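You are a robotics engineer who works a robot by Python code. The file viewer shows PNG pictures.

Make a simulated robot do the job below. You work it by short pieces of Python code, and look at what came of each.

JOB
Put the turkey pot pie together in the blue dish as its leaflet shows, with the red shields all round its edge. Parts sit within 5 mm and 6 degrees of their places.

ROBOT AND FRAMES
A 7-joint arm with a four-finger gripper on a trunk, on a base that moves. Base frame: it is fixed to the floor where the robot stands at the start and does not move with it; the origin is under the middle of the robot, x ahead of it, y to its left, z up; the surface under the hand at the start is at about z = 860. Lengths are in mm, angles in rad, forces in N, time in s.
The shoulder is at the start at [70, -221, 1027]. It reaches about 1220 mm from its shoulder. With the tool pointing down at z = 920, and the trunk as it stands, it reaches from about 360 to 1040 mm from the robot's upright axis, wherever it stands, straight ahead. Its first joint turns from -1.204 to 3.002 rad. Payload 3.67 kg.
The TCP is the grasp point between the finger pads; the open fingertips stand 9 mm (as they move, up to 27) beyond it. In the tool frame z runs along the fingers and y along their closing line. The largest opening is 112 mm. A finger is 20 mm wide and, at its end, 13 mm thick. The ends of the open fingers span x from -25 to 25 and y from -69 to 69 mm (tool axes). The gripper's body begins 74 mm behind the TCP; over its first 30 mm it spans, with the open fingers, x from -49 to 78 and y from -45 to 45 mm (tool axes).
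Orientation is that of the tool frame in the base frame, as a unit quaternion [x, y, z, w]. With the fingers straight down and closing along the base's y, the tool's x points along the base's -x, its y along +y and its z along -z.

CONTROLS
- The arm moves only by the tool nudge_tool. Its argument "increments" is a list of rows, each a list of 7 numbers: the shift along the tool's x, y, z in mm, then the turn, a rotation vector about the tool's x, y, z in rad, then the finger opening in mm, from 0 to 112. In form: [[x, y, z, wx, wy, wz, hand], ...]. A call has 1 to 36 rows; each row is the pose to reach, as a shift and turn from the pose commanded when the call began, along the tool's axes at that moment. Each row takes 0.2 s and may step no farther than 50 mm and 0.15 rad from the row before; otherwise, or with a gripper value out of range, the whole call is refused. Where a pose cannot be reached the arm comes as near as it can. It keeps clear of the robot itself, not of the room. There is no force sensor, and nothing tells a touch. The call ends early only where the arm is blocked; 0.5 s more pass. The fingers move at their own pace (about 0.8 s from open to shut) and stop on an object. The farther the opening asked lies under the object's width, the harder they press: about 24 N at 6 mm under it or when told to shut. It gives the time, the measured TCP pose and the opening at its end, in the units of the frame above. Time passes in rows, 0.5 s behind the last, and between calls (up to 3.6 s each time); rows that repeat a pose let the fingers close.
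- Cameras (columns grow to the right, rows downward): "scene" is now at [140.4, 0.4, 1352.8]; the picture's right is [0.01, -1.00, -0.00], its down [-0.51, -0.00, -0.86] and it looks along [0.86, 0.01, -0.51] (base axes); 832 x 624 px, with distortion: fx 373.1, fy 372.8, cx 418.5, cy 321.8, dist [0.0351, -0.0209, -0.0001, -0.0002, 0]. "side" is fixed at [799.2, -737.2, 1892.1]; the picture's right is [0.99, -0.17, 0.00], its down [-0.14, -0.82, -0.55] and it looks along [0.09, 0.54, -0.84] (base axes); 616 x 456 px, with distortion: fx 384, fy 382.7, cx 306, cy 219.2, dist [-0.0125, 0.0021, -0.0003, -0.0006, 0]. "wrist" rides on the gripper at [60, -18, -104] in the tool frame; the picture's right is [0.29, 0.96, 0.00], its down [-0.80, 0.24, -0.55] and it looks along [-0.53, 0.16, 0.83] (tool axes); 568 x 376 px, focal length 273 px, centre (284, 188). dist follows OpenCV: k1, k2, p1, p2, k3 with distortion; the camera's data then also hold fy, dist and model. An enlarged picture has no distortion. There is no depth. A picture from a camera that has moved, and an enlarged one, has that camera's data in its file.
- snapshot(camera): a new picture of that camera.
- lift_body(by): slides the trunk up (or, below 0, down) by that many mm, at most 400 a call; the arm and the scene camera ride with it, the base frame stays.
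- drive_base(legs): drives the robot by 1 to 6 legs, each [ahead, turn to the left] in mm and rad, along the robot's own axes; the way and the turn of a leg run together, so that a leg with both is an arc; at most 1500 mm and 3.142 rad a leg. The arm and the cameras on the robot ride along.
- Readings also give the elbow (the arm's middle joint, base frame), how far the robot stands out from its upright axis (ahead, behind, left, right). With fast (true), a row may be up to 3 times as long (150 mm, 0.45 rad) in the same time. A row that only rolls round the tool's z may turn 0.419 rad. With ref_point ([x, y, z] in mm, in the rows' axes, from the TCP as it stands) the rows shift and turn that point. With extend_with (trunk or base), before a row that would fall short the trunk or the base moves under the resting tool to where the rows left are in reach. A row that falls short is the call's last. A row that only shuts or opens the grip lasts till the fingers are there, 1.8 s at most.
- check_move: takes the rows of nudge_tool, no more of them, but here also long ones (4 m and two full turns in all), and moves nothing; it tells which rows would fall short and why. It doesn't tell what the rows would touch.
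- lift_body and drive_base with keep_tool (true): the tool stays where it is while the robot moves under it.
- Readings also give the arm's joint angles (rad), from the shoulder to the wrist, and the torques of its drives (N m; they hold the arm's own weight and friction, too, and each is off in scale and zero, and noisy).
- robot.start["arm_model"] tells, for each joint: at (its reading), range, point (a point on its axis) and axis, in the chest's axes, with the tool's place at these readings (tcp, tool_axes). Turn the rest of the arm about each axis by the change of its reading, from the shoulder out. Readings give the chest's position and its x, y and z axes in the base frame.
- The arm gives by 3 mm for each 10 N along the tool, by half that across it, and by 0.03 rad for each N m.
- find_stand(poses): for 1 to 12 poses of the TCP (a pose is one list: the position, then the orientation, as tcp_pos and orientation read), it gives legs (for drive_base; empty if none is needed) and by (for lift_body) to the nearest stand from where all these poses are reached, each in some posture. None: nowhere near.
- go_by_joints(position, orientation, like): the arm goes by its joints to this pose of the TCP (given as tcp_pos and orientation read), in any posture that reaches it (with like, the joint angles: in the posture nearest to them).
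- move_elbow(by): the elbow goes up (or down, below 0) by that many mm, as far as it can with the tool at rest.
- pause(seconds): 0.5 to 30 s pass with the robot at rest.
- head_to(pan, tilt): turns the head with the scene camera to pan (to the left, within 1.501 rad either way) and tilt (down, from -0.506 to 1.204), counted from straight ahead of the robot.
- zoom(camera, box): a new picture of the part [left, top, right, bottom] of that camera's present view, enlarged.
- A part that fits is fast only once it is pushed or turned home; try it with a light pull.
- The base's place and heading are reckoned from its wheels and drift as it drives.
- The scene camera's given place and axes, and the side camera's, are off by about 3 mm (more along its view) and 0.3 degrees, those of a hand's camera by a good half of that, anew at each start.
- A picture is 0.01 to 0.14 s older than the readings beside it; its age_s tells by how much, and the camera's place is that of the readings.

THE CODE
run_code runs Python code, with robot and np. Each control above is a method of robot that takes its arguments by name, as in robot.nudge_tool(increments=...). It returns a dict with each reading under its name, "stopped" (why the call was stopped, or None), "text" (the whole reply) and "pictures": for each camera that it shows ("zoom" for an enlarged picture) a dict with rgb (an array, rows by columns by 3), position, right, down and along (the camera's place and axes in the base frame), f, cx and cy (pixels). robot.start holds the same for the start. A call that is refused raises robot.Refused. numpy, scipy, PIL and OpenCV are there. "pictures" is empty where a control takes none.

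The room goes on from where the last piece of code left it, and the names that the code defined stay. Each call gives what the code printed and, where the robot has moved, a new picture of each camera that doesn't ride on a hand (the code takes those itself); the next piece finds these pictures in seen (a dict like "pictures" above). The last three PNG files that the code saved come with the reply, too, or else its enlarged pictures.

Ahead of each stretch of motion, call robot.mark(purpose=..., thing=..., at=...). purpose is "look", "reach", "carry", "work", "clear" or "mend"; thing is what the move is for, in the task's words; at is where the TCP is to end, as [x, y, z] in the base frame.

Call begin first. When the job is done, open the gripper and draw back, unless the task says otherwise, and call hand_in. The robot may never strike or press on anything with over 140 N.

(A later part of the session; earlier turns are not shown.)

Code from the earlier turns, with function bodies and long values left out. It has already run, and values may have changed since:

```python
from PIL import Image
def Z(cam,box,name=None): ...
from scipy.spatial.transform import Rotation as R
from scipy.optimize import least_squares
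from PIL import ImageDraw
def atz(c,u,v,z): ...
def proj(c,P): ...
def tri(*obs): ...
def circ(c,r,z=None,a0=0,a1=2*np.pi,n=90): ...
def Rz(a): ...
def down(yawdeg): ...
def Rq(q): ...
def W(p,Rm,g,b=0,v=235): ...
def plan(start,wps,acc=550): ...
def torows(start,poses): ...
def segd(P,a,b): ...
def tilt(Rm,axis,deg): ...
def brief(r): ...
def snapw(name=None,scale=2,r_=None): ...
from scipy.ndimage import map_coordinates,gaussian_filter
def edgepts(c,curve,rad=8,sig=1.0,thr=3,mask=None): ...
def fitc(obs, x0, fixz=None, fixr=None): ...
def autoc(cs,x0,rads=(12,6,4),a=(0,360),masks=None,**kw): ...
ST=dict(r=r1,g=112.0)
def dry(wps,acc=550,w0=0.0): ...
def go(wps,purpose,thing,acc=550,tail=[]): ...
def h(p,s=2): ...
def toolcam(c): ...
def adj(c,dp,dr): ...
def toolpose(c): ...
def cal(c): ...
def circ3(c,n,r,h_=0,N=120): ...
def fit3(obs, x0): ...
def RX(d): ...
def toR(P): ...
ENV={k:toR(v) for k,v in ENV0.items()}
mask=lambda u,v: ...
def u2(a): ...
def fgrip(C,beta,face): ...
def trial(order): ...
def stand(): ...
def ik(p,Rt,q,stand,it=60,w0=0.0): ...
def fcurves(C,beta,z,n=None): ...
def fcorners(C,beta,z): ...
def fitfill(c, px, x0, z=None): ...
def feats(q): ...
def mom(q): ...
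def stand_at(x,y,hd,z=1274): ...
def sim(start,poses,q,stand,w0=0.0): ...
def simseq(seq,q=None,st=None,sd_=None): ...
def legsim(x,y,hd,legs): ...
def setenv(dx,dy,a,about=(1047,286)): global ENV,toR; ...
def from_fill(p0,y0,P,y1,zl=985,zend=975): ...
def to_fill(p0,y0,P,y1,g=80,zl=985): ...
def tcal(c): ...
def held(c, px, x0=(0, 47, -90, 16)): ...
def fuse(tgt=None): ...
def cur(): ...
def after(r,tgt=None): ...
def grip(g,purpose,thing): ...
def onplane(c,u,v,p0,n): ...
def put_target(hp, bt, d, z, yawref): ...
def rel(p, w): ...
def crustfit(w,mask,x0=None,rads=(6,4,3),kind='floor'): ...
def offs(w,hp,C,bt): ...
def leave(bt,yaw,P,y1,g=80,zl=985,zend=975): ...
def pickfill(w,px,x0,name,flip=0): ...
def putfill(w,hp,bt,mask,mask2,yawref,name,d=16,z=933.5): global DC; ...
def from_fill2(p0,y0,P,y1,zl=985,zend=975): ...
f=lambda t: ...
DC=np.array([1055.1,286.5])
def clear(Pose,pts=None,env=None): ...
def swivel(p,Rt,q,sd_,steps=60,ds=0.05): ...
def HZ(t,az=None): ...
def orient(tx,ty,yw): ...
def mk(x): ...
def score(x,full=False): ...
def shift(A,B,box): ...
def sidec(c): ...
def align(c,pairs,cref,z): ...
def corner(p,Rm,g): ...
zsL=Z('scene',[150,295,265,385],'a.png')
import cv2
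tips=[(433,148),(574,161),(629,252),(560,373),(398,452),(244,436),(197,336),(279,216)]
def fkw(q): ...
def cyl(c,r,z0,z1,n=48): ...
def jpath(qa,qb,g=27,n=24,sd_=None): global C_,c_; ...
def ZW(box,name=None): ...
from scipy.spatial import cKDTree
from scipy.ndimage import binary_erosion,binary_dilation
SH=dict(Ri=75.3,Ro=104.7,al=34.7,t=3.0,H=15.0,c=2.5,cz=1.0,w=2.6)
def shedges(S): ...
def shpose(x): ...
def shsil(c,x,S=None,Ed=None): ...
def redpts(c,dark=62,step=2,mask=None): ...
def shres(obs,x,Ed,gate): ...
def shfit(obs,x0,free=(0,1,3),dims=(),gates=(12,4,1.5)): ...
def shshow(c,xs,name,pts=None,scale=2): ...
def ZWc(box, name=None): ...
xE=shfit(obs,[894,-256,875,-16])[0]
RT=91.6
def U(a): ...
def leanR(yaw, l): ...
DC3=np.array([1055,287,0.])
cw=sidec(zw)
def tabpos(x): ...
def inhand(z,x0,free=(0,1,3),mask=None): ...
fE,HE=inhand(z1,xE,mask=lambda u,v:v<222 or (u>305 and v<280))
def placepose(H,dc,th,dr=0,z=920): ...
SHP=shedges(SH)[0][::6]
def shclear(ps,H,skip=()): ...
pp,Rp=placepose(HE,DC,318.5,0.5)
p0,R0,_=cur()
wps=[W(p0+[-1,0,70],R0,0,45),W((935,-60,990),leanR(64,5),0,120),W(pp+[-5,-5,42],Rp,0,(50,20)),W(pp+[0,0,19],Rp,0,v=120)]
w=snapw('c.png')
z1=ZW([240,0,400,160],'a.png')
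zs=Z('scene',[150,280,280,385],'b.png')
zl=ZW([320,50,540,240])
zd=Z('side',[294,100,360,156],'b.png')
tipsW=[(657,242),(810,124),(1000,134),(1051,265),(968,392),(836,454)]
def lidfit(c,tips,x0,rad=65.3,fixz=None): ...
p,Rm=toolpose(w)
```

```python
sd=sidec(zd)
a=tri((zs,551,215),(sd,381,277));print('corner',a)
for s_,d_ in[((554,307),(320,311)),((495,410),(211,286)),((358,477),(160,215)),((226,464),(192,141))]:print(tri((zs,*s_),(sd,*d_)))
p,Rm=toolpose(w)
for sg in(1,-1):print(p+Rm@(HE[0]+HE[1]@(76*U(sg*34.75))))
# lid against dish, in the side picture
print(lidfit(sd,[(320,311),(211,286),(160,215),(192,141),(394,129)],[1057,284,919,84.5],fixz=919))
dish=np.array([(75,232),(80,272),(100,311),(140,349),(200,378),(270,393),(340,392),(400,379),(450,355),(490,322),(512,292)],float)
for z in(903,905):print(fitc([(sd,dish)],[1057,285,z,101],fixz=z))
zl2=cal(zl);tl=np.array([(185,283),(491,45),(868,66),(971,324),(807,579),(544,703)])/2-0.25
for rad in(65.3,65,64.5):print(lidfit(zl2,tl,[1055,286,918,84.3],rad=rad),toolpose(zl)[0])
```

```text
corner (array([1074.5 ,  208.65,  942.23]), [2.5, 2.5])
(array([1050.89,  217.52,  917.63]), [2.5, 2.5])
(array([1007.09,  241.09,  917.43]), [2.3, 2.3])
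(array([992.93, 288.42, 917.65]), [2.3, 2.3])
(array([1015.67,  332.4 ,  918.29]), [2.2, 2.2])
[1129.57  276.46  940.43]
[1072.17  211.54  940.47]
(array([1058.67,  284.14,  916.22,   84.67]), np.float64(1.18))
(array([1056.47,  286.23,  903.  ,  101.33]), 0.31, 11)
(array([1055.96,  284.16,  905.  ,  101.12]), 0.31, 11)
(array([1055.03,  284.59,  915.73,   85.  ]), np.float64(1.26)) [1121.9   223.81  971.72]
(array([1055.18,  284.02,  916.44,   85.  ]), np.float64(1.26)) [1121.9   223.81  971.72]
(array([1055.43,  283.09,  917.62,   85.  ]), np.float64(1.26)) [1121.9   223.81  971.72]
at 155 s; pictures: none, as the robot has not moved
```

```python
def lidc(c,tips,z,x0=(1056,284)):
    P=np.array([atz(c,u,v,z) for u,v in tips]);k=np.round((np.degrees(np.arctan2(P[:,1]-x0[1],P[:,0]-x0[0]))-84.7)/45)
    return (P-np.array([65.3*U(84.7+45*i) for i in k])).mean(0)
def outerpts(c,cen,z,r,a0,a1,rad=9,mask=None):
    # outermost strong edge along each normal
    im=np.stack([gaussian_filter(c['rgb'][...,k].astype(float),0.8) for k in range(3)],-1)
    cv=circ([*cen[:2],z],r,a0=np.radians(a0),a1=np.radians(a1),n=90);q=proj(c,cv);q2=proj(c,circ([*cen[:2],z],r+1,a0=np.radians(a0),a1=np.radians(a1),n=90))
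    t=np.gradient(q,axis=0);t/=np.linalg.norm(t,axis=1)[:,None];n=np.stack([-t[:,1],t[:,0]],1);n*=np.sign(((q2-q)*n).sum(1))[:,None];s=np.arange(-rad,rad+.01,.25);out=[]
    for i in range(len(q)):
        P=q[i]+s[:,None]*n[i]
        if P.min()<1 or P[:,0].max()>im.shape[1]-2 or P[:,1].max()>im.shape[0]-2 or (mask and not mask(*q[i])):continue
        pr=np.stack([map_coordinates(im[...,k],[P[:,1],P[:,0]],order=1) for k in range(3)],1);g=np.linalg.norm(pr[4:]-pr[:-4],axis=1)
        pk=[j for j in range(1,len(g)-1) if g[j]>=g[j-1] and g[j]>g[j+1] and g[j]>4.5]
        if pk:out.append(P[pk[-1]+2])
    return np.array(out)
ob=[(sd,outerpts(sd,(1056,285),904.5,101.2,165,300,rad=5)),(cw,outerpts(cw,(1056,285),904.5,101.2,215,345,rad=4))]
ob2=[(zs,outerpts(zs,(1051,280.2),904,100.4,120,285,rad=5))]
for o_ in(ob,ob2):
    for z in(902,904,906):print(z,fitc(o_,[1056,285,z,101],fixz=z))
print('stereo dish',fitc(ob+ob2,[1056,285,904,101]))
ts=[(554,307),(495,410),(358,477),(226,464),(186,379),(256,276),(387,217),(508,229)];td=[(320,311),(211,286),(160,215),(192,141),(394,129)]
for z in(916,918):print(z,lidc(zs,ts,z),lidc(sd,td,z))
for (c,pts),nm in zip(ob+ob2,'abc'):
    im=Image.fromarray(c['rgb']);d=ImageDraw.Draw(im)
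    for u,v in pts:d.point((u,v),fill=(0,255,0))
    im.save(nm+'.png')
```

```text
902 (array([1057.16,  286.41,  902.  ,  101.08]), 0.17, 180)
904 (array([1056.65,  284.35,  904.  ,  100.88]), 0.17, 180)
906 (array([1056.14,  282.28,  906.  ,  100.67]), 0.17, 180)
902 (array([1053.97,  281.65,  902.  ,  101.07]), 0.1, 90)
904 (array([1051.99,  280.91,  904.  ,  100.77]), 0.1, 90)
906 (array([1050.01,  280.17,  906.  ,  100.47]), 0.1, 90)
stereo dish (array([1056.24,  284.63,  903.76,  101.21]), 0.62, 270)
916 [1056.7   281.07  916.  ] [1059.4   287.36  916.  ]
918 [1054.67  280.32  918.  ] [1058.93  285.27  918.  ]
at 155 s; pictures: a.png, b.png, c.png
```

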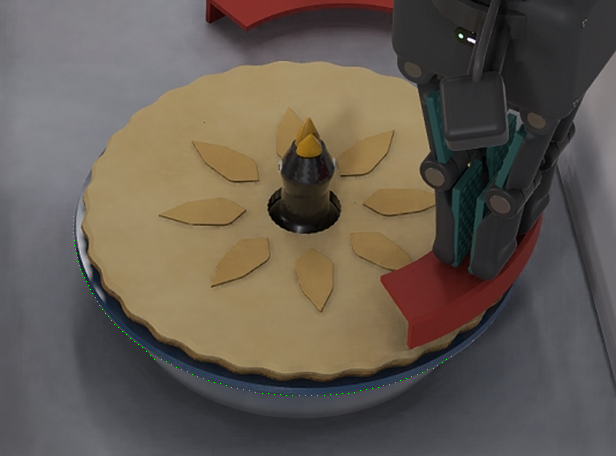

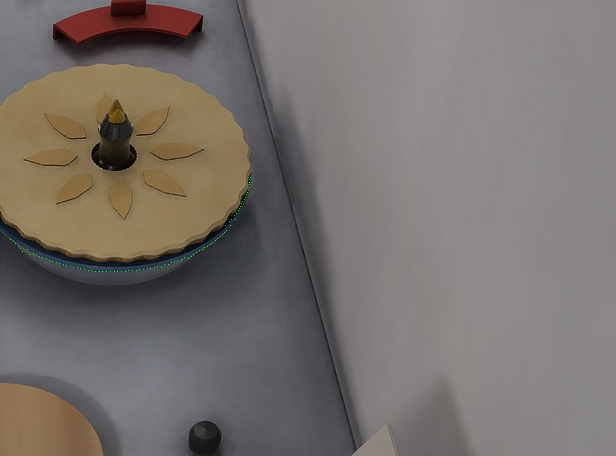

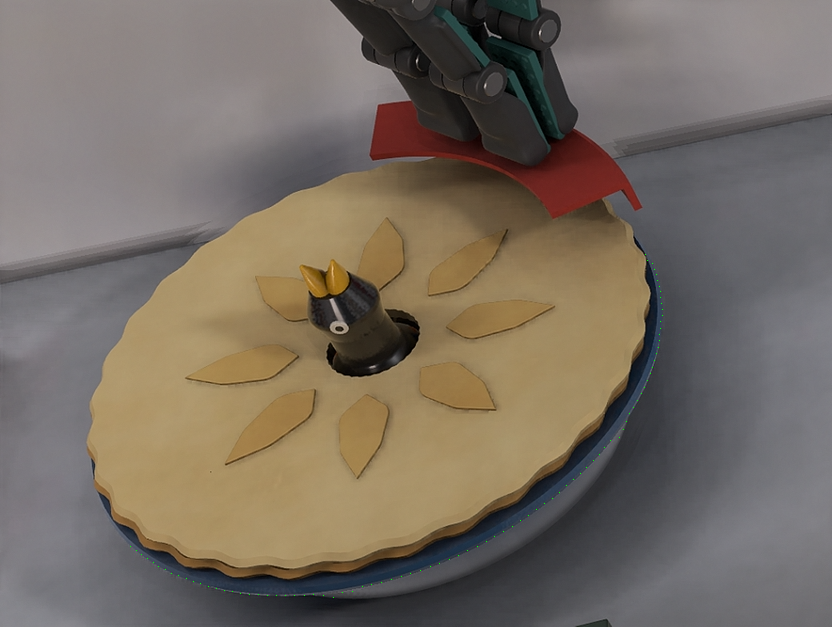

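```python
p0,R0,_=cur();print(p0)
r=go([W(p0+[0,-0.3,-22.4],Rp,0,v=45)],'carry','red shield')
w=snapw('c.png');zs=Z('scene',[195,285,275,345],'a.png');zd=Z('side',[315,112,365,156],'b.png')
print(lidfit(cal(w),[h(t) for t in tipsW],[1055,286,918,84.3]) if 0 else '')
```

```text
[1122.11  223.88  971.3 ]
t=155.8 stop=None tcp=[1121.1  223.5  948.2] gap=5.2 q=[1.955, -0.03, 0.63, 1.274, -0.75, -0.829, 0.049] elbow=[841.6, -79.2, 1443.0] lean=0.0002 err=[-1.01 -0.08 -0.7 ] [ 0.16  0.12 -1.16] rot=[-0.1   0.07  0.01]
at 156 s; pictures: scene, side, c.png, a.png, b.png
```

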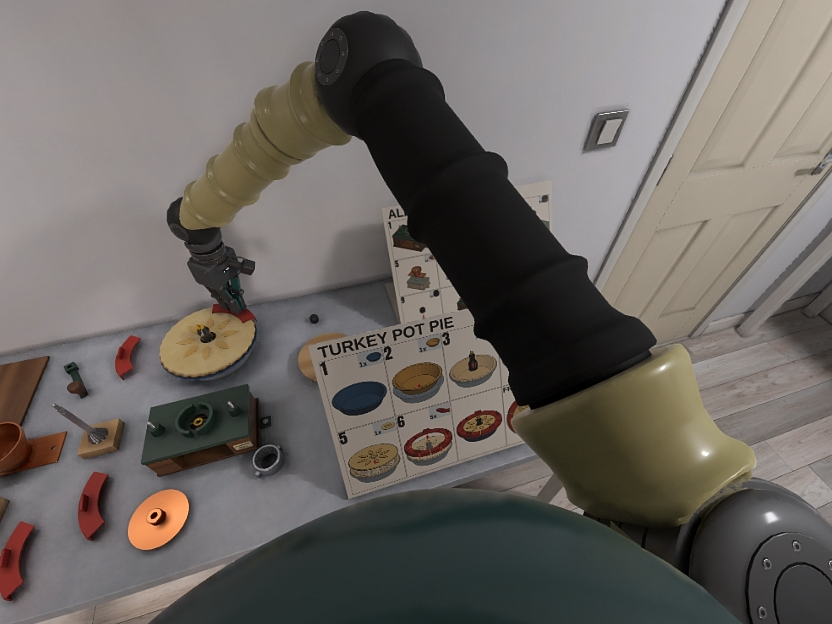

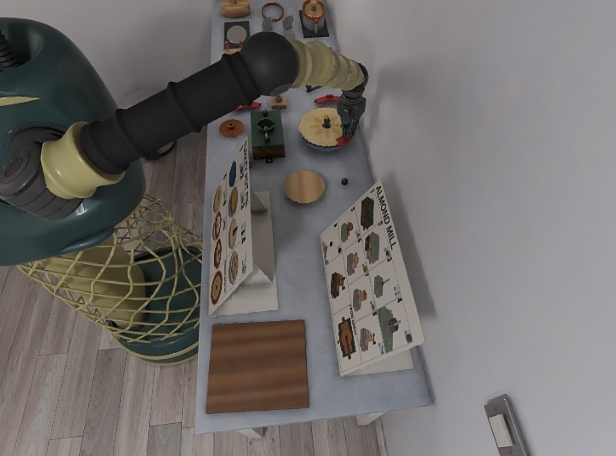

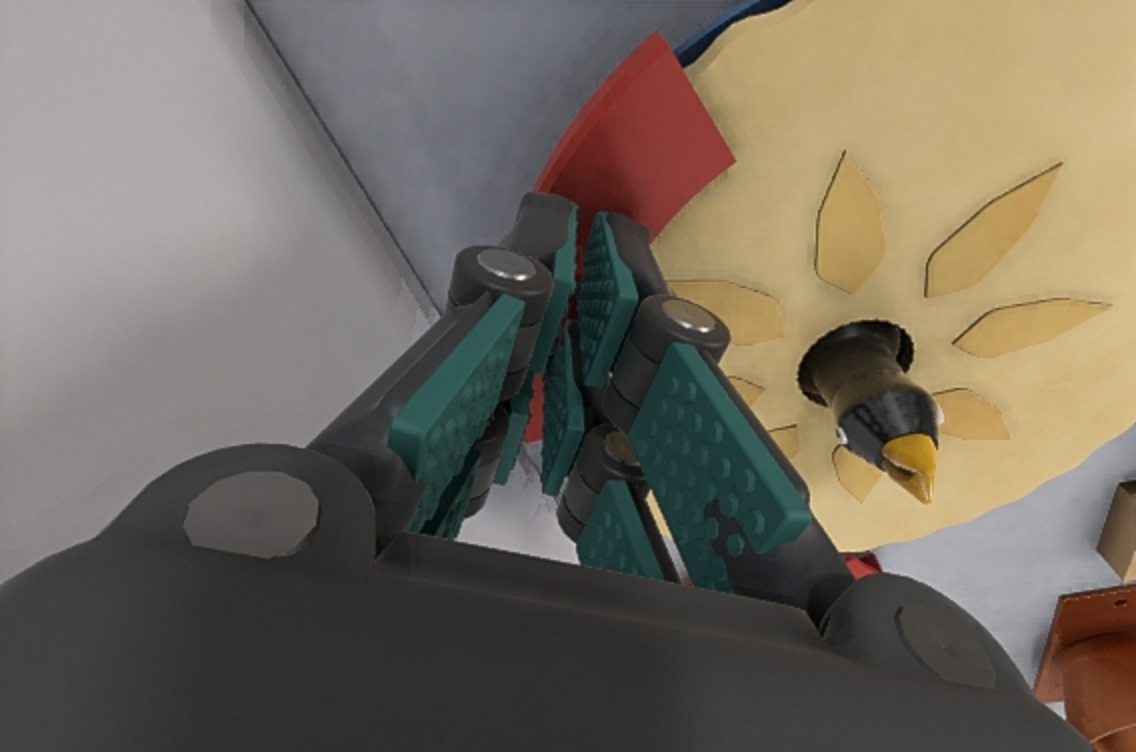

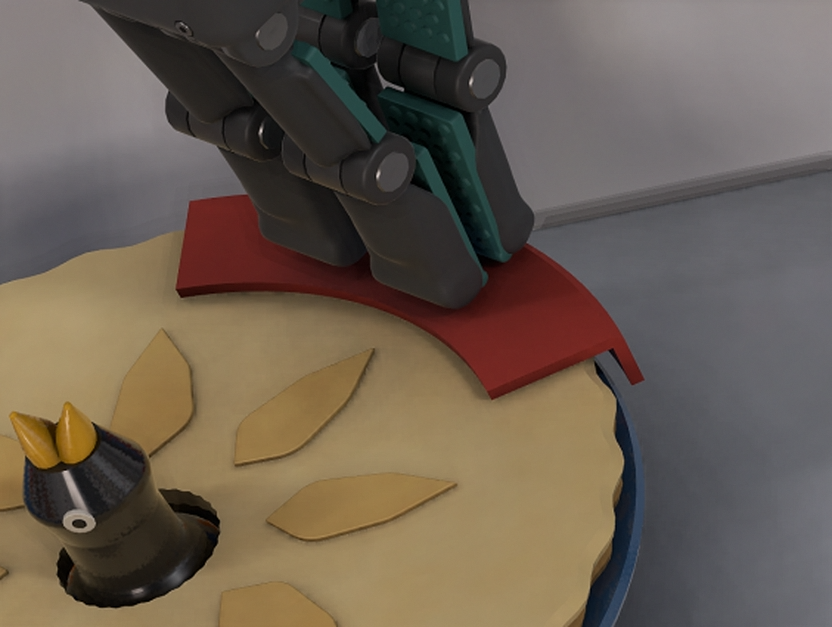

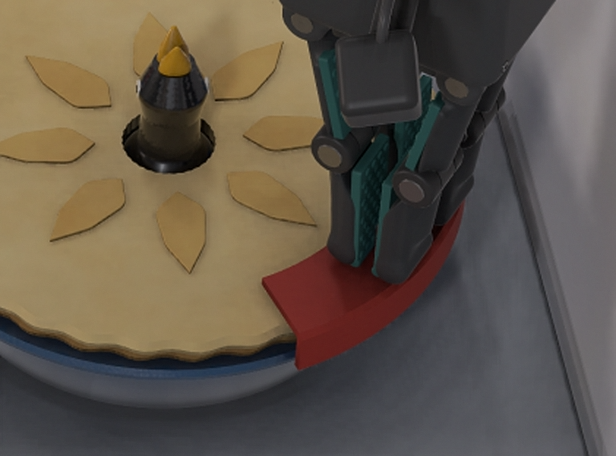

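```python
tipsW=[(845,150),(1062,162),(1112,305),(1009,439),(862,502)]
lf=lidfit(cal(w),[h(t) for t in tipsW],[1055,286,916,84.3]);p,Rm=toolpose(w);print(lf,p+Rm@HE[0])
print('gap',tri((zs,486,389),(sidec(zd),263,279))[0][2]-tri((zs,457,484),(sidec(zd),191,272))[0][2])
print(sorted(ENV))
TG=dict(D=((875,845,904),90),pD=((*(DC3+92*U(246.5))[:2],948),-23.5),C=((1112,480,905),-5),pC=((*(DC3+92*U(30.5))[:2],948),-59.5),A=((728,600,904),0),pA=((*(DC3+92*U(102.5))[:2],948),12.5),B=((778,495,904),2),pB=((*(DC3+92*U(174.5))[:2],948),84.5))
for hd in(0.7,0.85,1.0):
    sd_=stand_at(262,61.6,hd);print('hd',hd);q=np.array(ST['r']['joint angles'])
    for k,(P,yw) in TG.items():
        q,e,pts=ik(P,down(yw),q,sd_);print('  ',k,q.round(2),round(e,1),pts[3].round(),mom(q),clear((np.array(P),down(yw),22),pts,{k:v for k,v in ENV.items() if k not in('table','pie')}))
```

```text
(array([1055.09,  284.97,  914.97,   84.9 ]), np.float64(0.57)) [1054.48  285.33  916.39]
gap 2.326744385268512
['alm', 'ball', 'drawer', 'hopper', 'leaf', 'mill', 'mould', 'pie', 'pins', 'shaft', 'stand', 'table', 'wall']
hd 0.7
   D [ 1.67 -0.26  0.68  0.61 -0.68 -1.18 -0.22] 50.6 [ 736.  378. 1293.] (np.float64(62.3), np.float64(-25.1)) (43, 'pins', 'prox')
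   pD [ 2.35  0.3  -0.09  1.93 -0.37 -0.41  1.17] 0.0 [ 849.   59. 1597.] (np.float64(44.8), np.float64(15.1)) (93, 'mill', 'fing')
   C [ 1.96  0.15  0.22  1.22 -0.37 -0.79  1.  ] 0.0 [ 878.  199. 1439.] (np.float64(60.9), np.float64(4.2)) (37, 'wall', 'fore')
   pC [ 2.15  0.19 -0.04  1.47 -0.11 -0.67  1.65] 0.0 [ 864.  150. 1523.] (np.float64(55.5), np.float64(10.8)) (6, 'wall', 'fore')
   A [ 2.17 -0.29  0.38  1.66 -0.31 -0.52  1.42] 0.0 [ 678.  337. 1526.] (np.float64(48.8), np.float64(-22.3)) (8, 'drawer', 'knu')
   pA [ 2.19  0.27  0.21  1.65 -0.57 -0.63  0.86] 0.0 [ 871.  114. 1538.] (np.float64(52.7), np.float64(8.7)) (101, 'mill', 'fing')
   B [ 2.22 -0.17  0.31  1.85 -0.39 -0.39  1.34] 0.0 [ 723.  287. 1556.] (np.float64(47.7), np.float64(-14.1)) (72, 'mill', 'prox')
   pB [ 2.27  0.49  0.3   1.94 -1.04 -0.63 -0.02] 0.0 [ 898.    2. 1545.] (np.float64(45.5), np.float64(15.1)) (38, 'mill', 'fing')
hd 0.85
   D [ 1.65 -0.12  0.65  0.61 -0.7  -1.17 -0.22] 0.0 [ 752.  409. 1288.] (np.float64(65.3), np.float64(-15.6)) (43, 'pins', 'prox')
   pD [ 2.43  0.44 -0.24  2.   -0.44 -0.37  1.21] 0.0 [ 864.   68. 1605.] (np.float64(39.7), np.float64(22.7)) (93, 'mill', 'fing')
   C [ 2.03  0.32  0.15  1.34 -0.42 -0.73  1.04] 0.0 [ 898.  208. 1461.] (np.float64(57.5), np.float64(14.5)) (37, 'wall', 'fore')
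   pC [ 2.22  0.34 -0.14  1.56 -0.16 -0.62  1.66] 0.0 [ 881.  159. 1539.] (np.float64(51.1), np.float64(20.1)) (6, 'wall', 'fore')
   A [ 2.19 -0.16  0.3   1.75 -0.35 -0.46  1.47] 0.0 [ 692.  360. 1541.] (np.float64(49.8), np.float64(-14.3)) (8, 'drawer', 'knu')
   pA [ 2.27  0.42  0.09  1.74 -0.63 -0.59  0.9 ] 0.0 [ 888.  123. 1551.] (np.float64(48.5), np.float64(17.6)) (101, 'mill', 'fing')
   B [ 2.24 -0.04  0.21  1.94 -0.44 -0.33  1.4 ] 0.0 [ 736.  310. 1568.] (np.float64(47.5), np.float64(-6.3)) (72, 'mill', 'prox')
   pB [ 2.37  0.63  0.14  2.01 -1.11 -0.61  0.03] 0.0 [ 912.   10. 1554.] (np.float64(40.4), np.float64(22.7)) (38, 'mill', 'fing')
hd 1.0
   D [ 1.75  0.09  0.59  0.85 -0.7  -1.06 -0.15] 0.0 [ 787.  421. 1337.] (np.float64(65.3), np.float64(-3.6)) (43, 'pins', 'prox')
   pD [ 2.53  0.54 -0.43  2.06 -0.45 -0.33  1.17] 0.0 [ 873.   85. 1613.] (np.float64(33.7), np.float64(29.0)) (93, 'mill', 'fing')
   C [ 2.11  0.47  0.03  1.43 -0.43 -0.67  1.03] 0.0 [ 909.  225. 1480.] (np.float64(52.6), np.float64(23.7)) (37, 'wall', 'fore')
   pC [ 2.3   0.47 -0.28  1.64 -0.15 -0.57  1.63] 0.0 [ 889.  177. 1553.] (np.float64(45.4), np.float64(28.1)) (6, 'wall', 'fore')
   A [ 2.21 -0.05  0.2   1.84 -0.34 -0.39  1.47] 0.0 [ 694.  387. 1556.] (np.float64(49.5), np.float64(-6.6)) (8, 'drawer', 'knu')
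   pA [ 2.36  0.54 -0.08  1.82 -0.64 -0.54  0.9 ] 0.0 [ 895.  140. 1565.] (np.float64(43.2), np.float64(25.2)) (101, 'mill', 'fing')
   B [ 2.27  0.07  0.09  2.02 -0.43 -0.27  1.39] 0.0 [ 739.  339. 1579.] (np.float64(46.2), np.float64(0.9)) (72, 'mill', 'prox')
   pB [ 2.52  0.73 -0.09  2.08 -1.14 -0.57  0.04] 0.0 [ 916.   28. 1567.] (np.float64(34.3), np.float64(28.9)) (38, 'mill', 'fing')
at 156 s; pictures: none, as the robot has not moved
```

```python
print({k:round(v[:,2].max()) for k,v in ENV.items()})
st=cur();p0,R0,_=st
pl=p0+[-25,-5,95]
wps=[W(p0+[0,0,30],R0,20,18),W(pl,R0,20)]
ps=[(p0,R0,20)]+plan((p0,R0,20),wps)
# sweep check
q=np.array(ST['r']['joint angles'])
for P in ps:q,e,pts=ik(P[0],P[1],q,stand(),it=14)
worst=[]
for hd in np.linspace(0.074,0.95,30):
    c_,C_=stand_at(262,61.6,hd);p,Rm,pts=fkw(q);worst.append(clear((p,Rm,20),pts))
print(sorted(worst)[:4],p)
robot.mark(purpose='clear',thing='red shield',at=[round(float(x),1) for x in pl])
r=robot.nudge_tool(increments=torows(st,ps));ST['g']=20;after(r,ps[-1])
zs=Z('scene',[150,290,275,385],'a.png');zd=Z('side',[294,100,360,156],'b.png');wPie=snapw('c.png')
```

```text
{'leaf': 1124, 'alm': 1125, 'wall': 1700, 'mill': 962, 'shaft': 1015, 'hopper': 935, 'drawer': 915, 'pins': 950, 'mould': 990, 'table': 860, 'pie': 962, 'stand': 886, 'ball': 882}
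[(40, 'shaft', 'fing'), (46, 'shaft', 'fing'), (46, 'wall', 'body'), (48, 'shaft', 'fing')] [ 674.03  800.66 1041.41]
t=157.6 stop=None tcp=[1094.5  219.4 1040.6] gap=20.3 q=[2.105, 0.014, 0.672, 1.395, -0.731, -0.878, 0.08] elbow=[810.9, -106.0, 1512.8] lean=0.0001 err=[-2.32  0.81 -2.68] [-0.9  -0.07 -0.8 ] rot=[ 0.18 -0.18  0.  ]
at 158 s; pictures: scene, side, a.png, b.png, c.png
```

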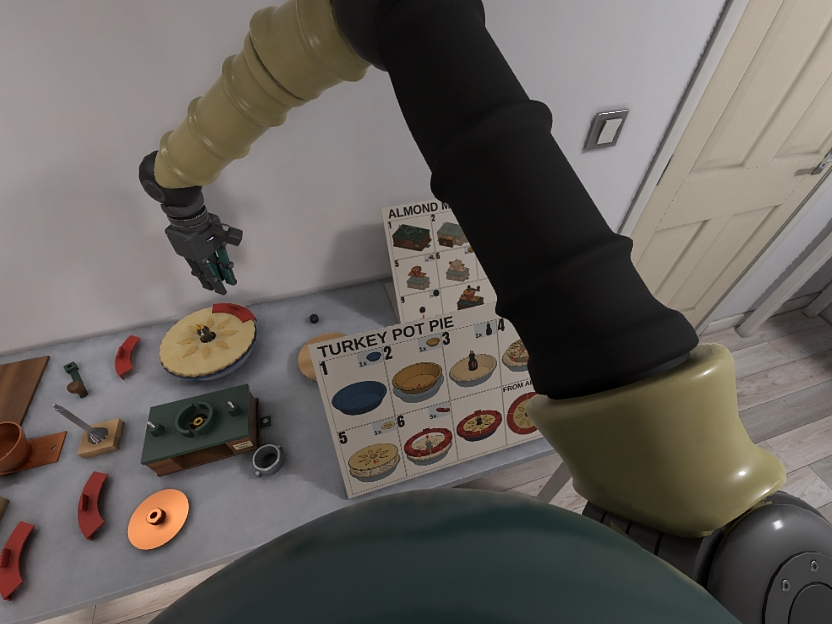

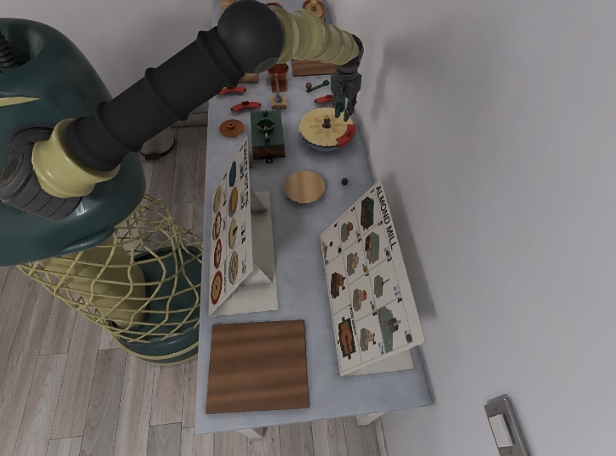

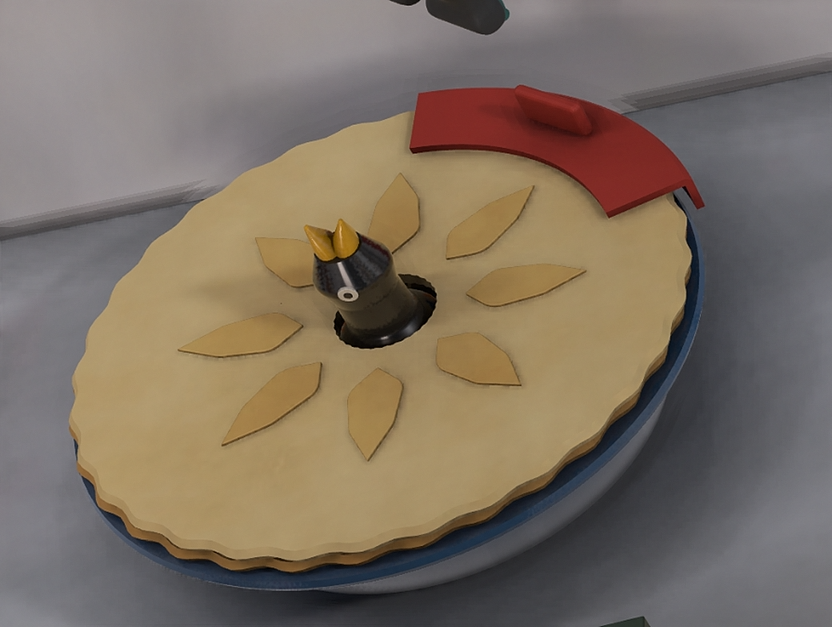

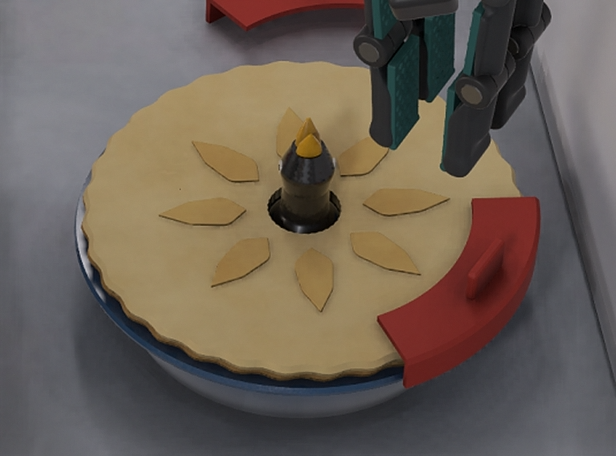

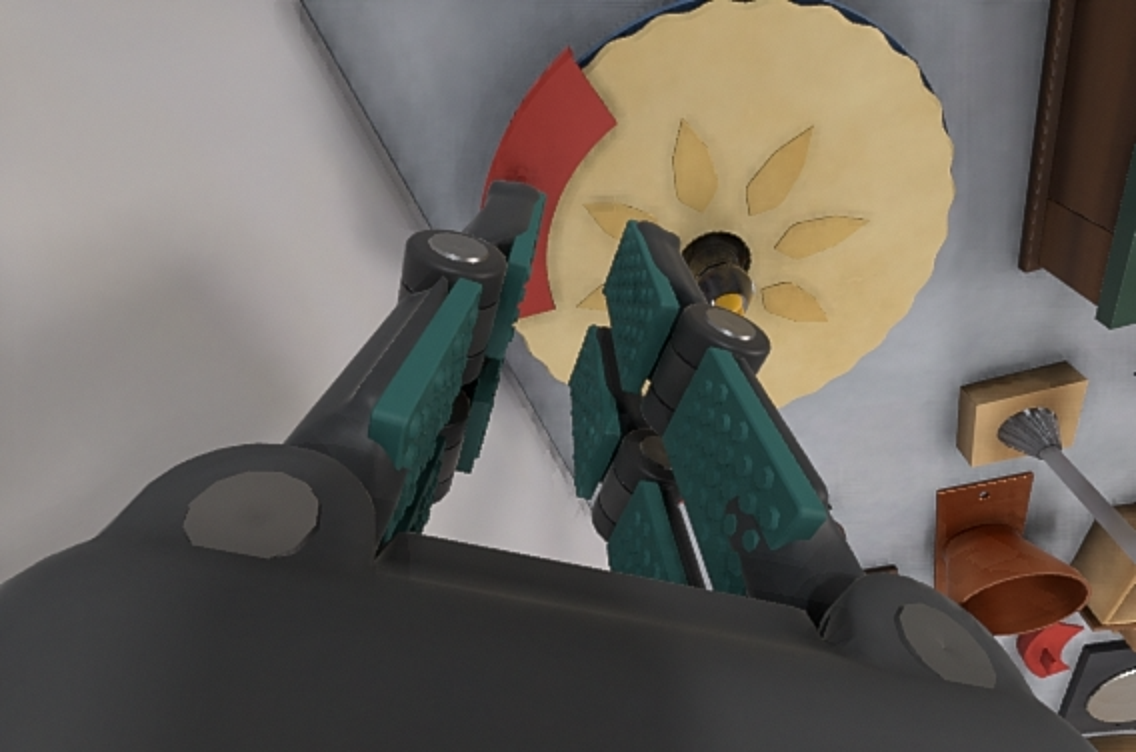

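```python
ts=[(586,271),(521,385),(368,461),(222,445),(178,350),(255,237),(401,173),(534,186)]
lc=lidc(zs,ts,918);f=shfit([(zs,redpts(zs,dark=45))],[*(lc+90*U(318.8))[:2],920,318.8]);print(lc,f,shpose(f[0])[0]-lc)
zdPie=zd
robot.mark(purpose='reach',thing='red shield',at=[875,845,960])
r=robot.drive_base(legs=[[0,0.876]]);after(r);print(r['robot x, y, heading'],r['chest position'])
w=snapw('c.png')
```

```text
[1054.64  280.02  918.  ] (array([1119.74,  219.66,  920.  ,  317.32]), {}, 0.55, 332, 332) [-1.06  0.65  2.  ]
t=160.3 stop=None tcp=[ 659.   806.7 1041.6] gap=20.3 q=[2.103, 0.012, 0.672, 1.389, -0.728, -0.885, 0.077] elbow=[734.2, 383.5, 1514.3] lean=0.0006
[266.1, 54.7, 0.973] [267.0, 57.5, 1274.9]
at 160 s; pictures: scene, side, c.png
```

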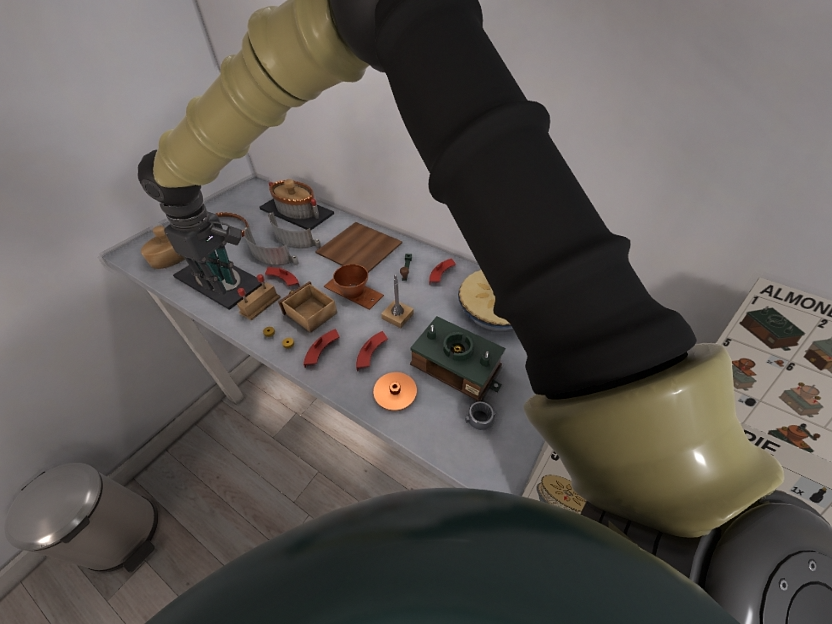

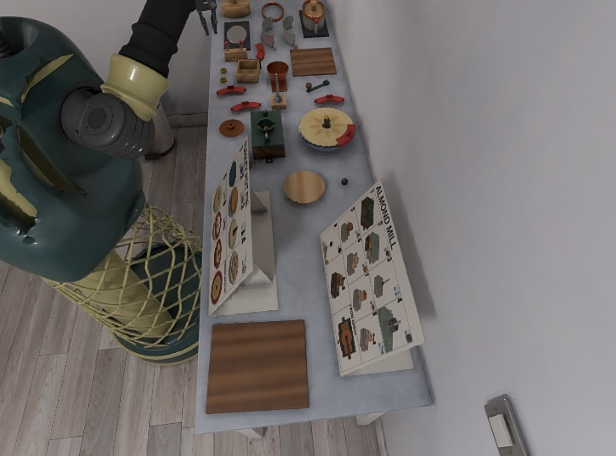

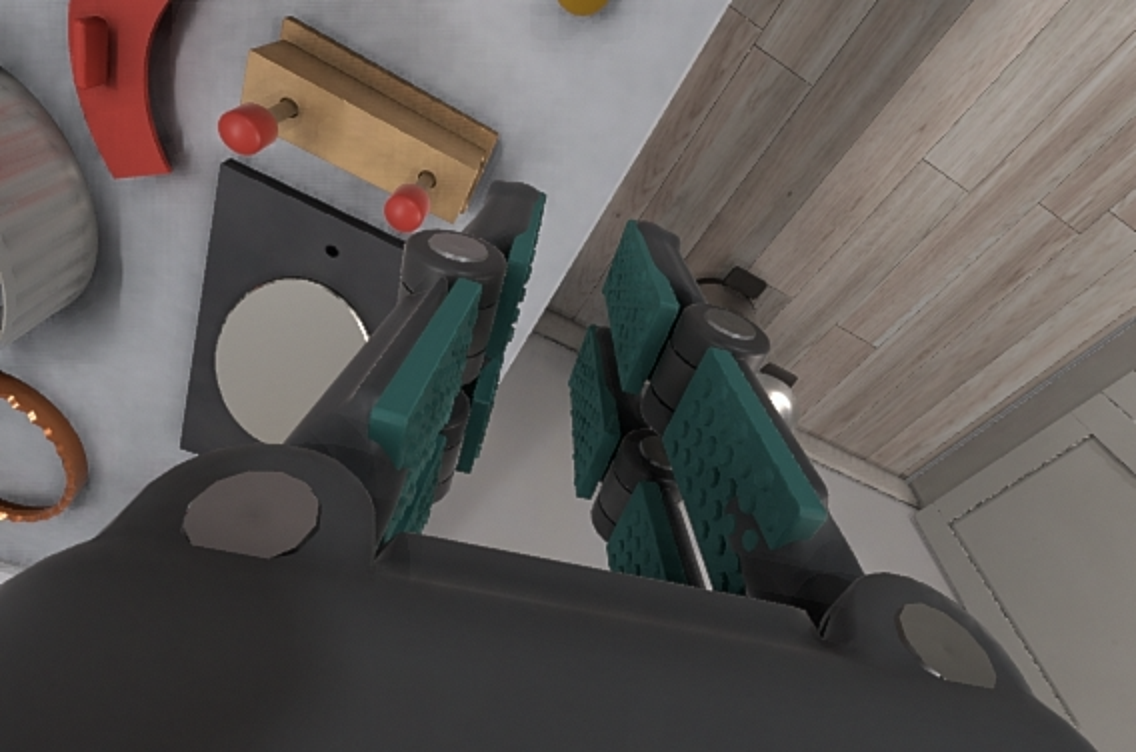

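```python
zD=Z('scene',[225,225,335,310],'a.png');zAB=Z('scene',[290,315,400,385]);zC2=Z('scene',[415,245,520,330],'b.png')
sD=Z('side',[222,20,302,80],'c.png');sAB=Z('side',[210,75,270,120]);sC=Z('side',[305,85,355,120])
print(zD['position'],sD['position'],zdPie['position'])
def fitnear(c,x0,rad=75,**kw):
    pts=redpts(c,dark=45,step=1);P=np.array([atz(c,u,v,x0[2]) for u,v in pts]);pts=pts[np.linalg.norm(P[:,:2]-x0[:2],axis=1)<rad]
    return shfit([(c,pts)],x0,gates=(30,12,4,1.0),**kw)
X={}
for k,(c,s_,x0) in dict(A=(zAB,sAB,[728,600,875,90]),B=(zAB,sAB,[778,495,875,92]),C=(zC2,sC,[1112,478,875,85]),D=(zD,sD,[875,845,875,-15])).items():
    a=fitnear(c,np.array(x0,float));b=fitnear(sidec(s_),np.array(x0,float));X[k]=(a[0],b[0]);print(k,a,b)
for nm,c,k in(('a',zD,'D'),):shshow(c,[X[k][0]],'a.png',scale=1)
```

```text
[ 362.2  138.4 1572.9] [ 799.2 -737.2 1892.1] [ 799.2 -737.2 1892.1]
A (array([712.93, 611.27, 875.  ,  92.21]), {}, 0.19, 420, 431) (array([728.19, 606.16, 875.  ,  90.38]), {}, 0.18, 267, 375)
B (array([764.86, 505.4 , 875.  ,  95.02]), {}, 0.2, 452, 484) (array([777.98, 498.77, 875.  ,  93.88]), {}, 0.32, 303, 388)
C (array([1097.61,  492.7 ,  875.  ,   86.3 ]), {}, 0.27, 334, 405) (array([1112.17,  480.98,  875.  ,   85.48]), {}, 0.33, 385, 498)
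D (array([871.69, 870.45, 875.  ,  -5.33]), {}, 0.37, 229, 343) (array([877.13, 854.87, 875.  ,  -2.87]), {}, 0.4, 232, 277)
at 160 s; pictures: b.png, c.png, a.png
```

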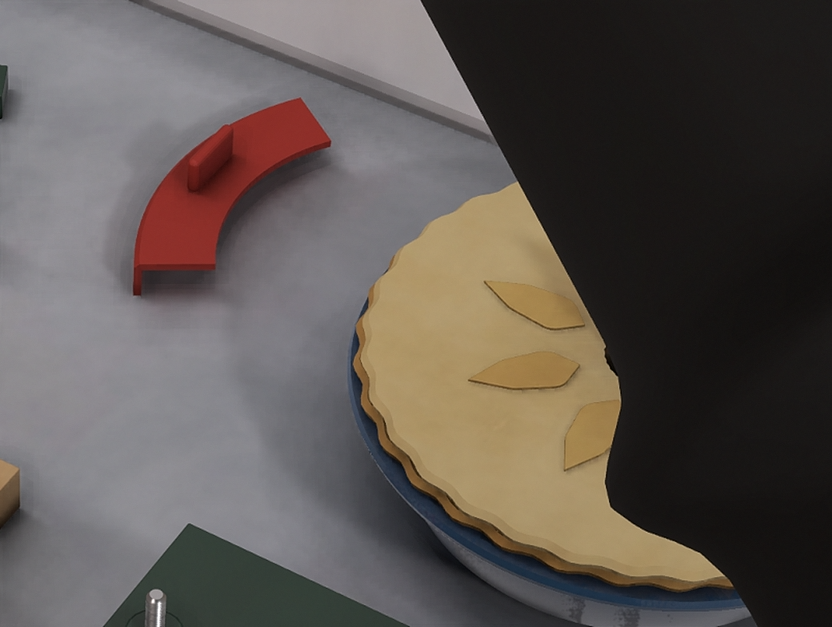

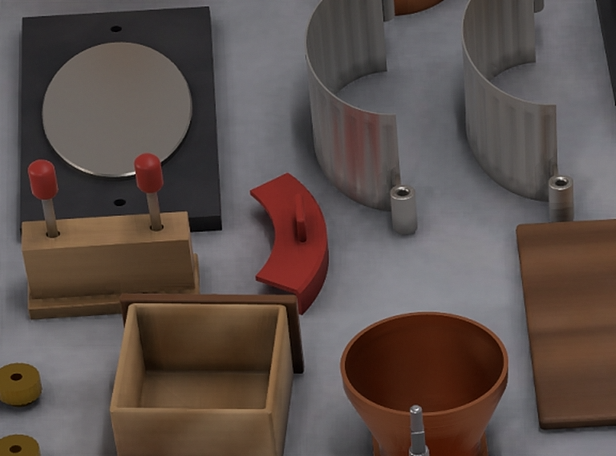

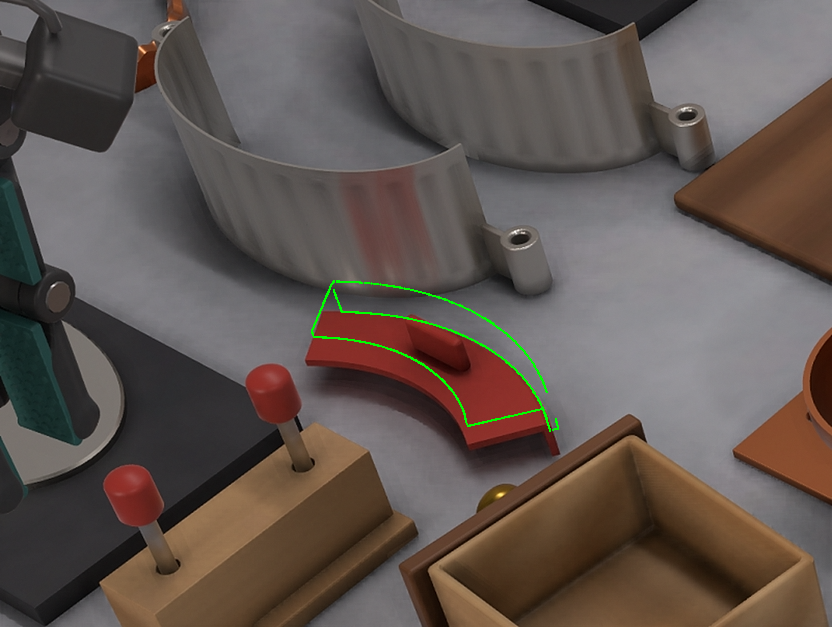

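```python
def shmask(c,x,S=None,tab=True):
    S=S or SH;o,Rm=shpose(x);Hh,Ww=c['rgb'].shape[:2];M=np.zeros((Hh,Ww),np.uint8);a=np.radians(np.linspace(-S['al'],S['al'],25))
    for V in([(S['Ri'],-S['t']),(S['Ri'],0),(S['Ro']-S['c'],0),(S['Ro'],-S['cz']),(S['Ro'],-S['t'])],[(S['Ro'],-S['t']),(S['Ro'],-S['H']),(S['Ro']-S['w'],-S['H']),(S['Ro']-S['w'],-S['t'])]):
        for i in range(24):
            P=np.array([[r_*np.cos(b),r_*np.sin(b),z] for r_,z in V for b in a[i:i+2]]);q=proj(c,P@Rm.T+o)
            cv2.fillConvexPoly(M,cv2.convexHull((q*16).astype(np.int32)),1,shift=4)
    T=np.zeros_like(M);P=np.array([[RT+i*3,j*14.5,k*15.5] for i in(-1,1) for j in(-1,1) for k in(0,1)]);cv2.fillConvexPoly(T,cv2.convexHull((proj(c,P@Rm.T+o)*16).astype(np.int32)),1,shift=4)
    return M,T
def shfit(obs,x0,free=(0,1,3),gates=(12,4,1.5)):
    x=np.array(x0,float);free=list(free);Ed=shedges(SH)
    for g in gates:
        use=[]
        for c,pts in obs:
            P,N1,N2,T=Ed;o,Rm=shpose(x);v=(np.array(c['position'])-o)@Rm-P;k=np.where(((v*N1).sum(1)>0)!=((v*N2).sum(1)>0))[0]
            M,Tb=shmask(c,x);Dm=cv2.distanceTransform(np.pad(M,1,mode='edge'),cv2.DIST_L2,3)[1:-1,1:-1];q=proj(c,P[k]@Rm.T+o);Hh,Ww=M.shape
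            u=np.clip(q[:,0].round().astype(int),0,Ww-1);vv=np.clip(q[:,1].round().astype(int),0,Hh-1);k=k[Dm[vv,u]<2.6]
            Tb=binary_dilation(Tb,iterations=3);pp=pts[~Tb[pts[:,1].round().astype(int),pts[:,0].round().astype(int)]]
            use.append((c,pp,P[k],T[k],np.linalg.norm(v[k],axis=1)/c['f']))
        def res(d):
            y=x.copy();y[free]+=d-1;o,Rm=shpose(y);out=[]
            for c,pp,P,T,sc in use:
                Pw=P@Rm.T+o;q=proj(c,Pw);t=proj(c,Pw+0.1*T@Rm.T)-q;t/=np.linalg.norm(t,axis=1)[:,None]+1e-9
                _,j=cKDTree(q).query(pp);e=pp-q[j];r_=np.abs(e[:,0]*t[j,1]-e[:,1]*t[j,0])*sc[j];al=np.abs((e*t[j]).sum(1))*sc[j]
                out.append(np.minimum(np.hypot(r_,np.maximum(al-0.6,0)),g))
            return np.concatenate(out)
        s=least_squares(res,np.ones(len(free)),loss='soft_l1',f_scale=g/6,diff_step=0.01);x[free]+=s.x-1
    inl=s.fun<gates[-1]*0.99
    return x.round(2),round(float(np.sqrt(np.mean(s.fun[inl]**2))),2),int(inl.sum()),len(inl)
for k,(c,s_,x0) in dict(A=(zAB,sAB,[713,611,875,92]),B=(zAB,sAB,[765,505,875,95]),C=(zC2,sC,[1098,492,875,86]),D=(zD,sD,[862,855,875,-3])).items():
    a=fitnear(c,np.array(x0,float));b=fitnear(sidec(s_),X[k][1]);X[k]=(a[0],b[0]);print(k,a,b)
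shshow(zD,[X['D'][0]],'a.png',scale=1)
f=shfit([(zs,redpts(zs,dark=45))],[*(lc+90*U(318.8))[:2],920,318.8]);print(lc,f,shpose(f[0])[0]-lc)
sd=sidec(zdPie);lc2=lidc(sd,[(320,311),(211,286),(160,215),(192,141),(450,199),(421,275)],918);f=shfit([(sd,redpts(sd,dark=45))],[*(lc2+90*U(318.8))[:2],920,318.8]);print(lc2,f,shpose(f[0])[0]-lc2)
# rigid drift from side(old) to scene(new)
A_=np.array([X[k][1][:2] for k in 'ABCD']);B_=np.array([X[k][0][:2] for k in 'ABCD'])
a0,b0=A_.mean(0),B_.mean(0);ang=np.arctan2(np.cross(A_-a0,B_-b0).sum(),((A_-a0)*(B_-b0)).sum());print(b0-a0,np.degrees(ang),B_-b0-(A_-a0)@Rz(ang)[:2,:2].T)
tn=[(485,282),(468,380),(564,470)];print(lidc(zC2,tn,916,x0=(1045,295)))
# things round D
for nm,(u,v),(u2_,v2_) in[('pinR',(272,377),(148,160)),('pinL',(130,479),(42,167)),('mouldtop',(461,144),(397,114)),('lug',(519,237),(402,191)),('drawer',(631,416),(297,296))]:
    cs=sidec(sD);cs=dict(cs);cs['position']=Rz(ang)@(cs['position']-np.r_[a0,0])+np.r_[b0,0]
    for kk in('right','down','along'):cs[kk]=Rz(ang)@cs[kk]
    print(nm,tri((zD,u,v),(cs,u2_,v2_)))
```

```text
A (array([712.98, 611.27, 875.  ,  92.22]), 0.26, 385, 396) (array([728.26, 606.15, 875.  ,  90.35]), 0.15, 248, 274)
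B (array([764.89, 505.4 , 875.  ,  95.03]), 0.21, 474, 506) (array([777.98, 498.76, 875.  ,  93.88]), 0.32, 287, 288)
C (array([1097.61,  492.69,  875.  ,   86.28]), 0.26, 320, 409) (array([1112.28,  480.96,  875.  ,   85.38]), 0.34, 369, 376)
D (array([859.14, 870.37, 875.  ,   3.02]), 0.27, 196, 397) (array([877.12, 854.94, 875.  ,  -2.94]), 0.39, 224, 266)
[1054.64  280.02  918.  ] (array([1119.9 ,  219.65,  920.  ,  317.28]), 0.54, 292, 292) [-0.86  0.68  2.  ]
[1058.95  284.9   918.  ] (array([1124.76,  224.62,  920.  ,  318.7 ]), 0.33, 235, 263) [-1.8  -0.88  2.  ]
[-15.26   9.73] 0.7887647561187165 [[-0.09 -2.61]
 [ 0.62 -1.78]
 [-1.17 -1.29]
 [ 0.64  5.68]]
[1046.96  298.53  916.  ]
pinR (array([776.91, 834.72, 944.39]), [1.0, 1.0])
pinL (array([717.24, 838.12, 944.15]), [0.9, 0.9])
mouldtop (array([924.32, 894.39, 922.74]), [0.8, 0.8])
lug (array([922.58, 875.29, 886.22]), [0.7, 0.7])
drawer (array([849.85, 749.51, 907.49]), [1.0, 1.0])
at 160 s; pictures: a.png
```

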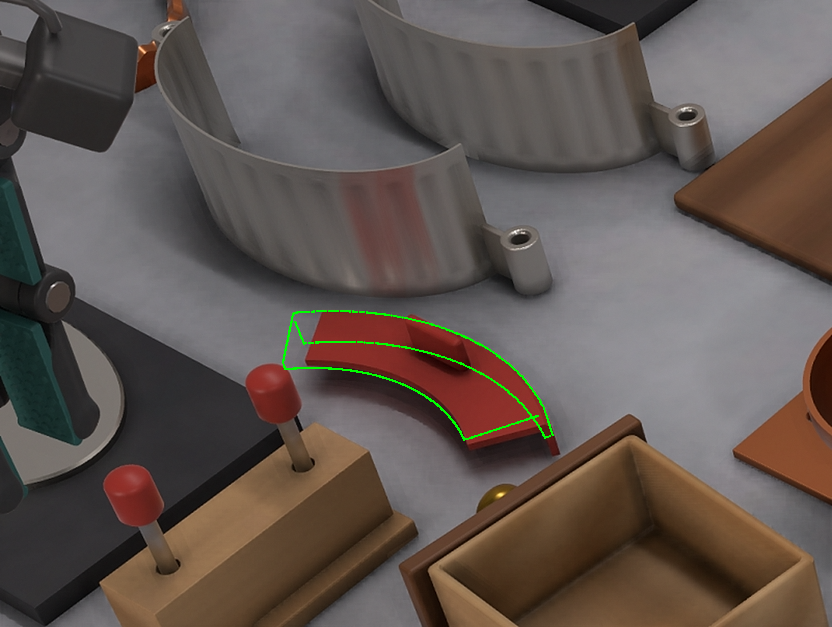

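```python
pts=redpts(zD,dark=45,step=1,mask=lambda u,v:u>303 and v>305)
a=shfit([(zD,pts)],[858,860,875,-2],gates=(8,3,1));print(a);X['D']=(a[0],X['D'][1])
A_=np.array([X[k][1][:2] for k in 'ABCD']);B_=np.array([X[k][0][:2] for k in 'ABCD'])
a0,b0=A_.mean(0),B_.mean(0);ang=np.arctan2(np.cross(A_-a0,B_-b0).sum(),((A_-a0)*(B_-b0)).sum());print(b0-a0,np.degrees(ang),B_-b0-(A_-a0)@Rz(ang)[:2,:2].T)
def toN(P):return (np.array(P,float)-np.r_[a0,0])@Rz(ang).T+np.r_[b0,0]
def siden(c):
    c=sidec(c);c['position']=toN(c['position'])
    for kk in('right','down','along'):c[kk]=Rz(ang)@c[kk]
    return c
print('lid',toN([1058.9,285,918]))
ENVold=ENV;ENV={k:toN(v) for k,v in ENVold.items()}
# wrist view of D
wD=w;pts=redpts(cal(wD),dark=45,step=1,mask=lambda u,v:u<95);print(shfit([(cal(wD),pts)],a[0],gates=(12,4,1.5)))
for k in('pins','mould','drawer','hopper','shaft','mill'):print(k,ENV[k].min(0).round(),ENV[k].max(0).round())
cs=siden(sD)
mo=[atz(cs,u,v,922.5) for u,v in[(397,114),(360,110),(325,88),(308,55),(315,15)]];print(np.round(mo))
cs2=siden(sAB);Image.fromarray(zAB['rgb']).save('b.png');Image.fromarray(sAB['rgb']).save('c.png');shshow(zD,[X['D'][0]],'a.png',scale=1)
```

```text
(array([859.18, 861.22, 875.  ,  -2.96]), 0.26, 256, 289)
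[-15.25   7.44] 0.7860444006120685 [[-0.1  -0.32]
 [ 0.62  0.5 ]
 [-1.18  1.01]
 [ 0.66 -1.18]]
lid [1048.1   295.01  918.  ]
(array([856.06, 865.82, 875.  ,  -2.29]), 0.29, 69, 75)
pins [670. 796. 950.] [770. 822. 950.]
mould [892. 938. 945.] [1183. 1161.  990.]
drawer [735. 647. 915.] [826. 753. 915.]
hopper [853. 580. 935.] [949. 676. 935.]
shaft [893. 494. 890.] [ 893.  494. 1015.]
mill [765. 212. 928.] [893. 389. 962.]
[[ 925.  894.  922.]
 [ 904.  902.  922.]
 [ 886.  928.  922.]
 [ 879.  965.  922.]
 [ 887. 1007.  922.]]
at 160 s; pictures: b.png, c.png, a.png
```

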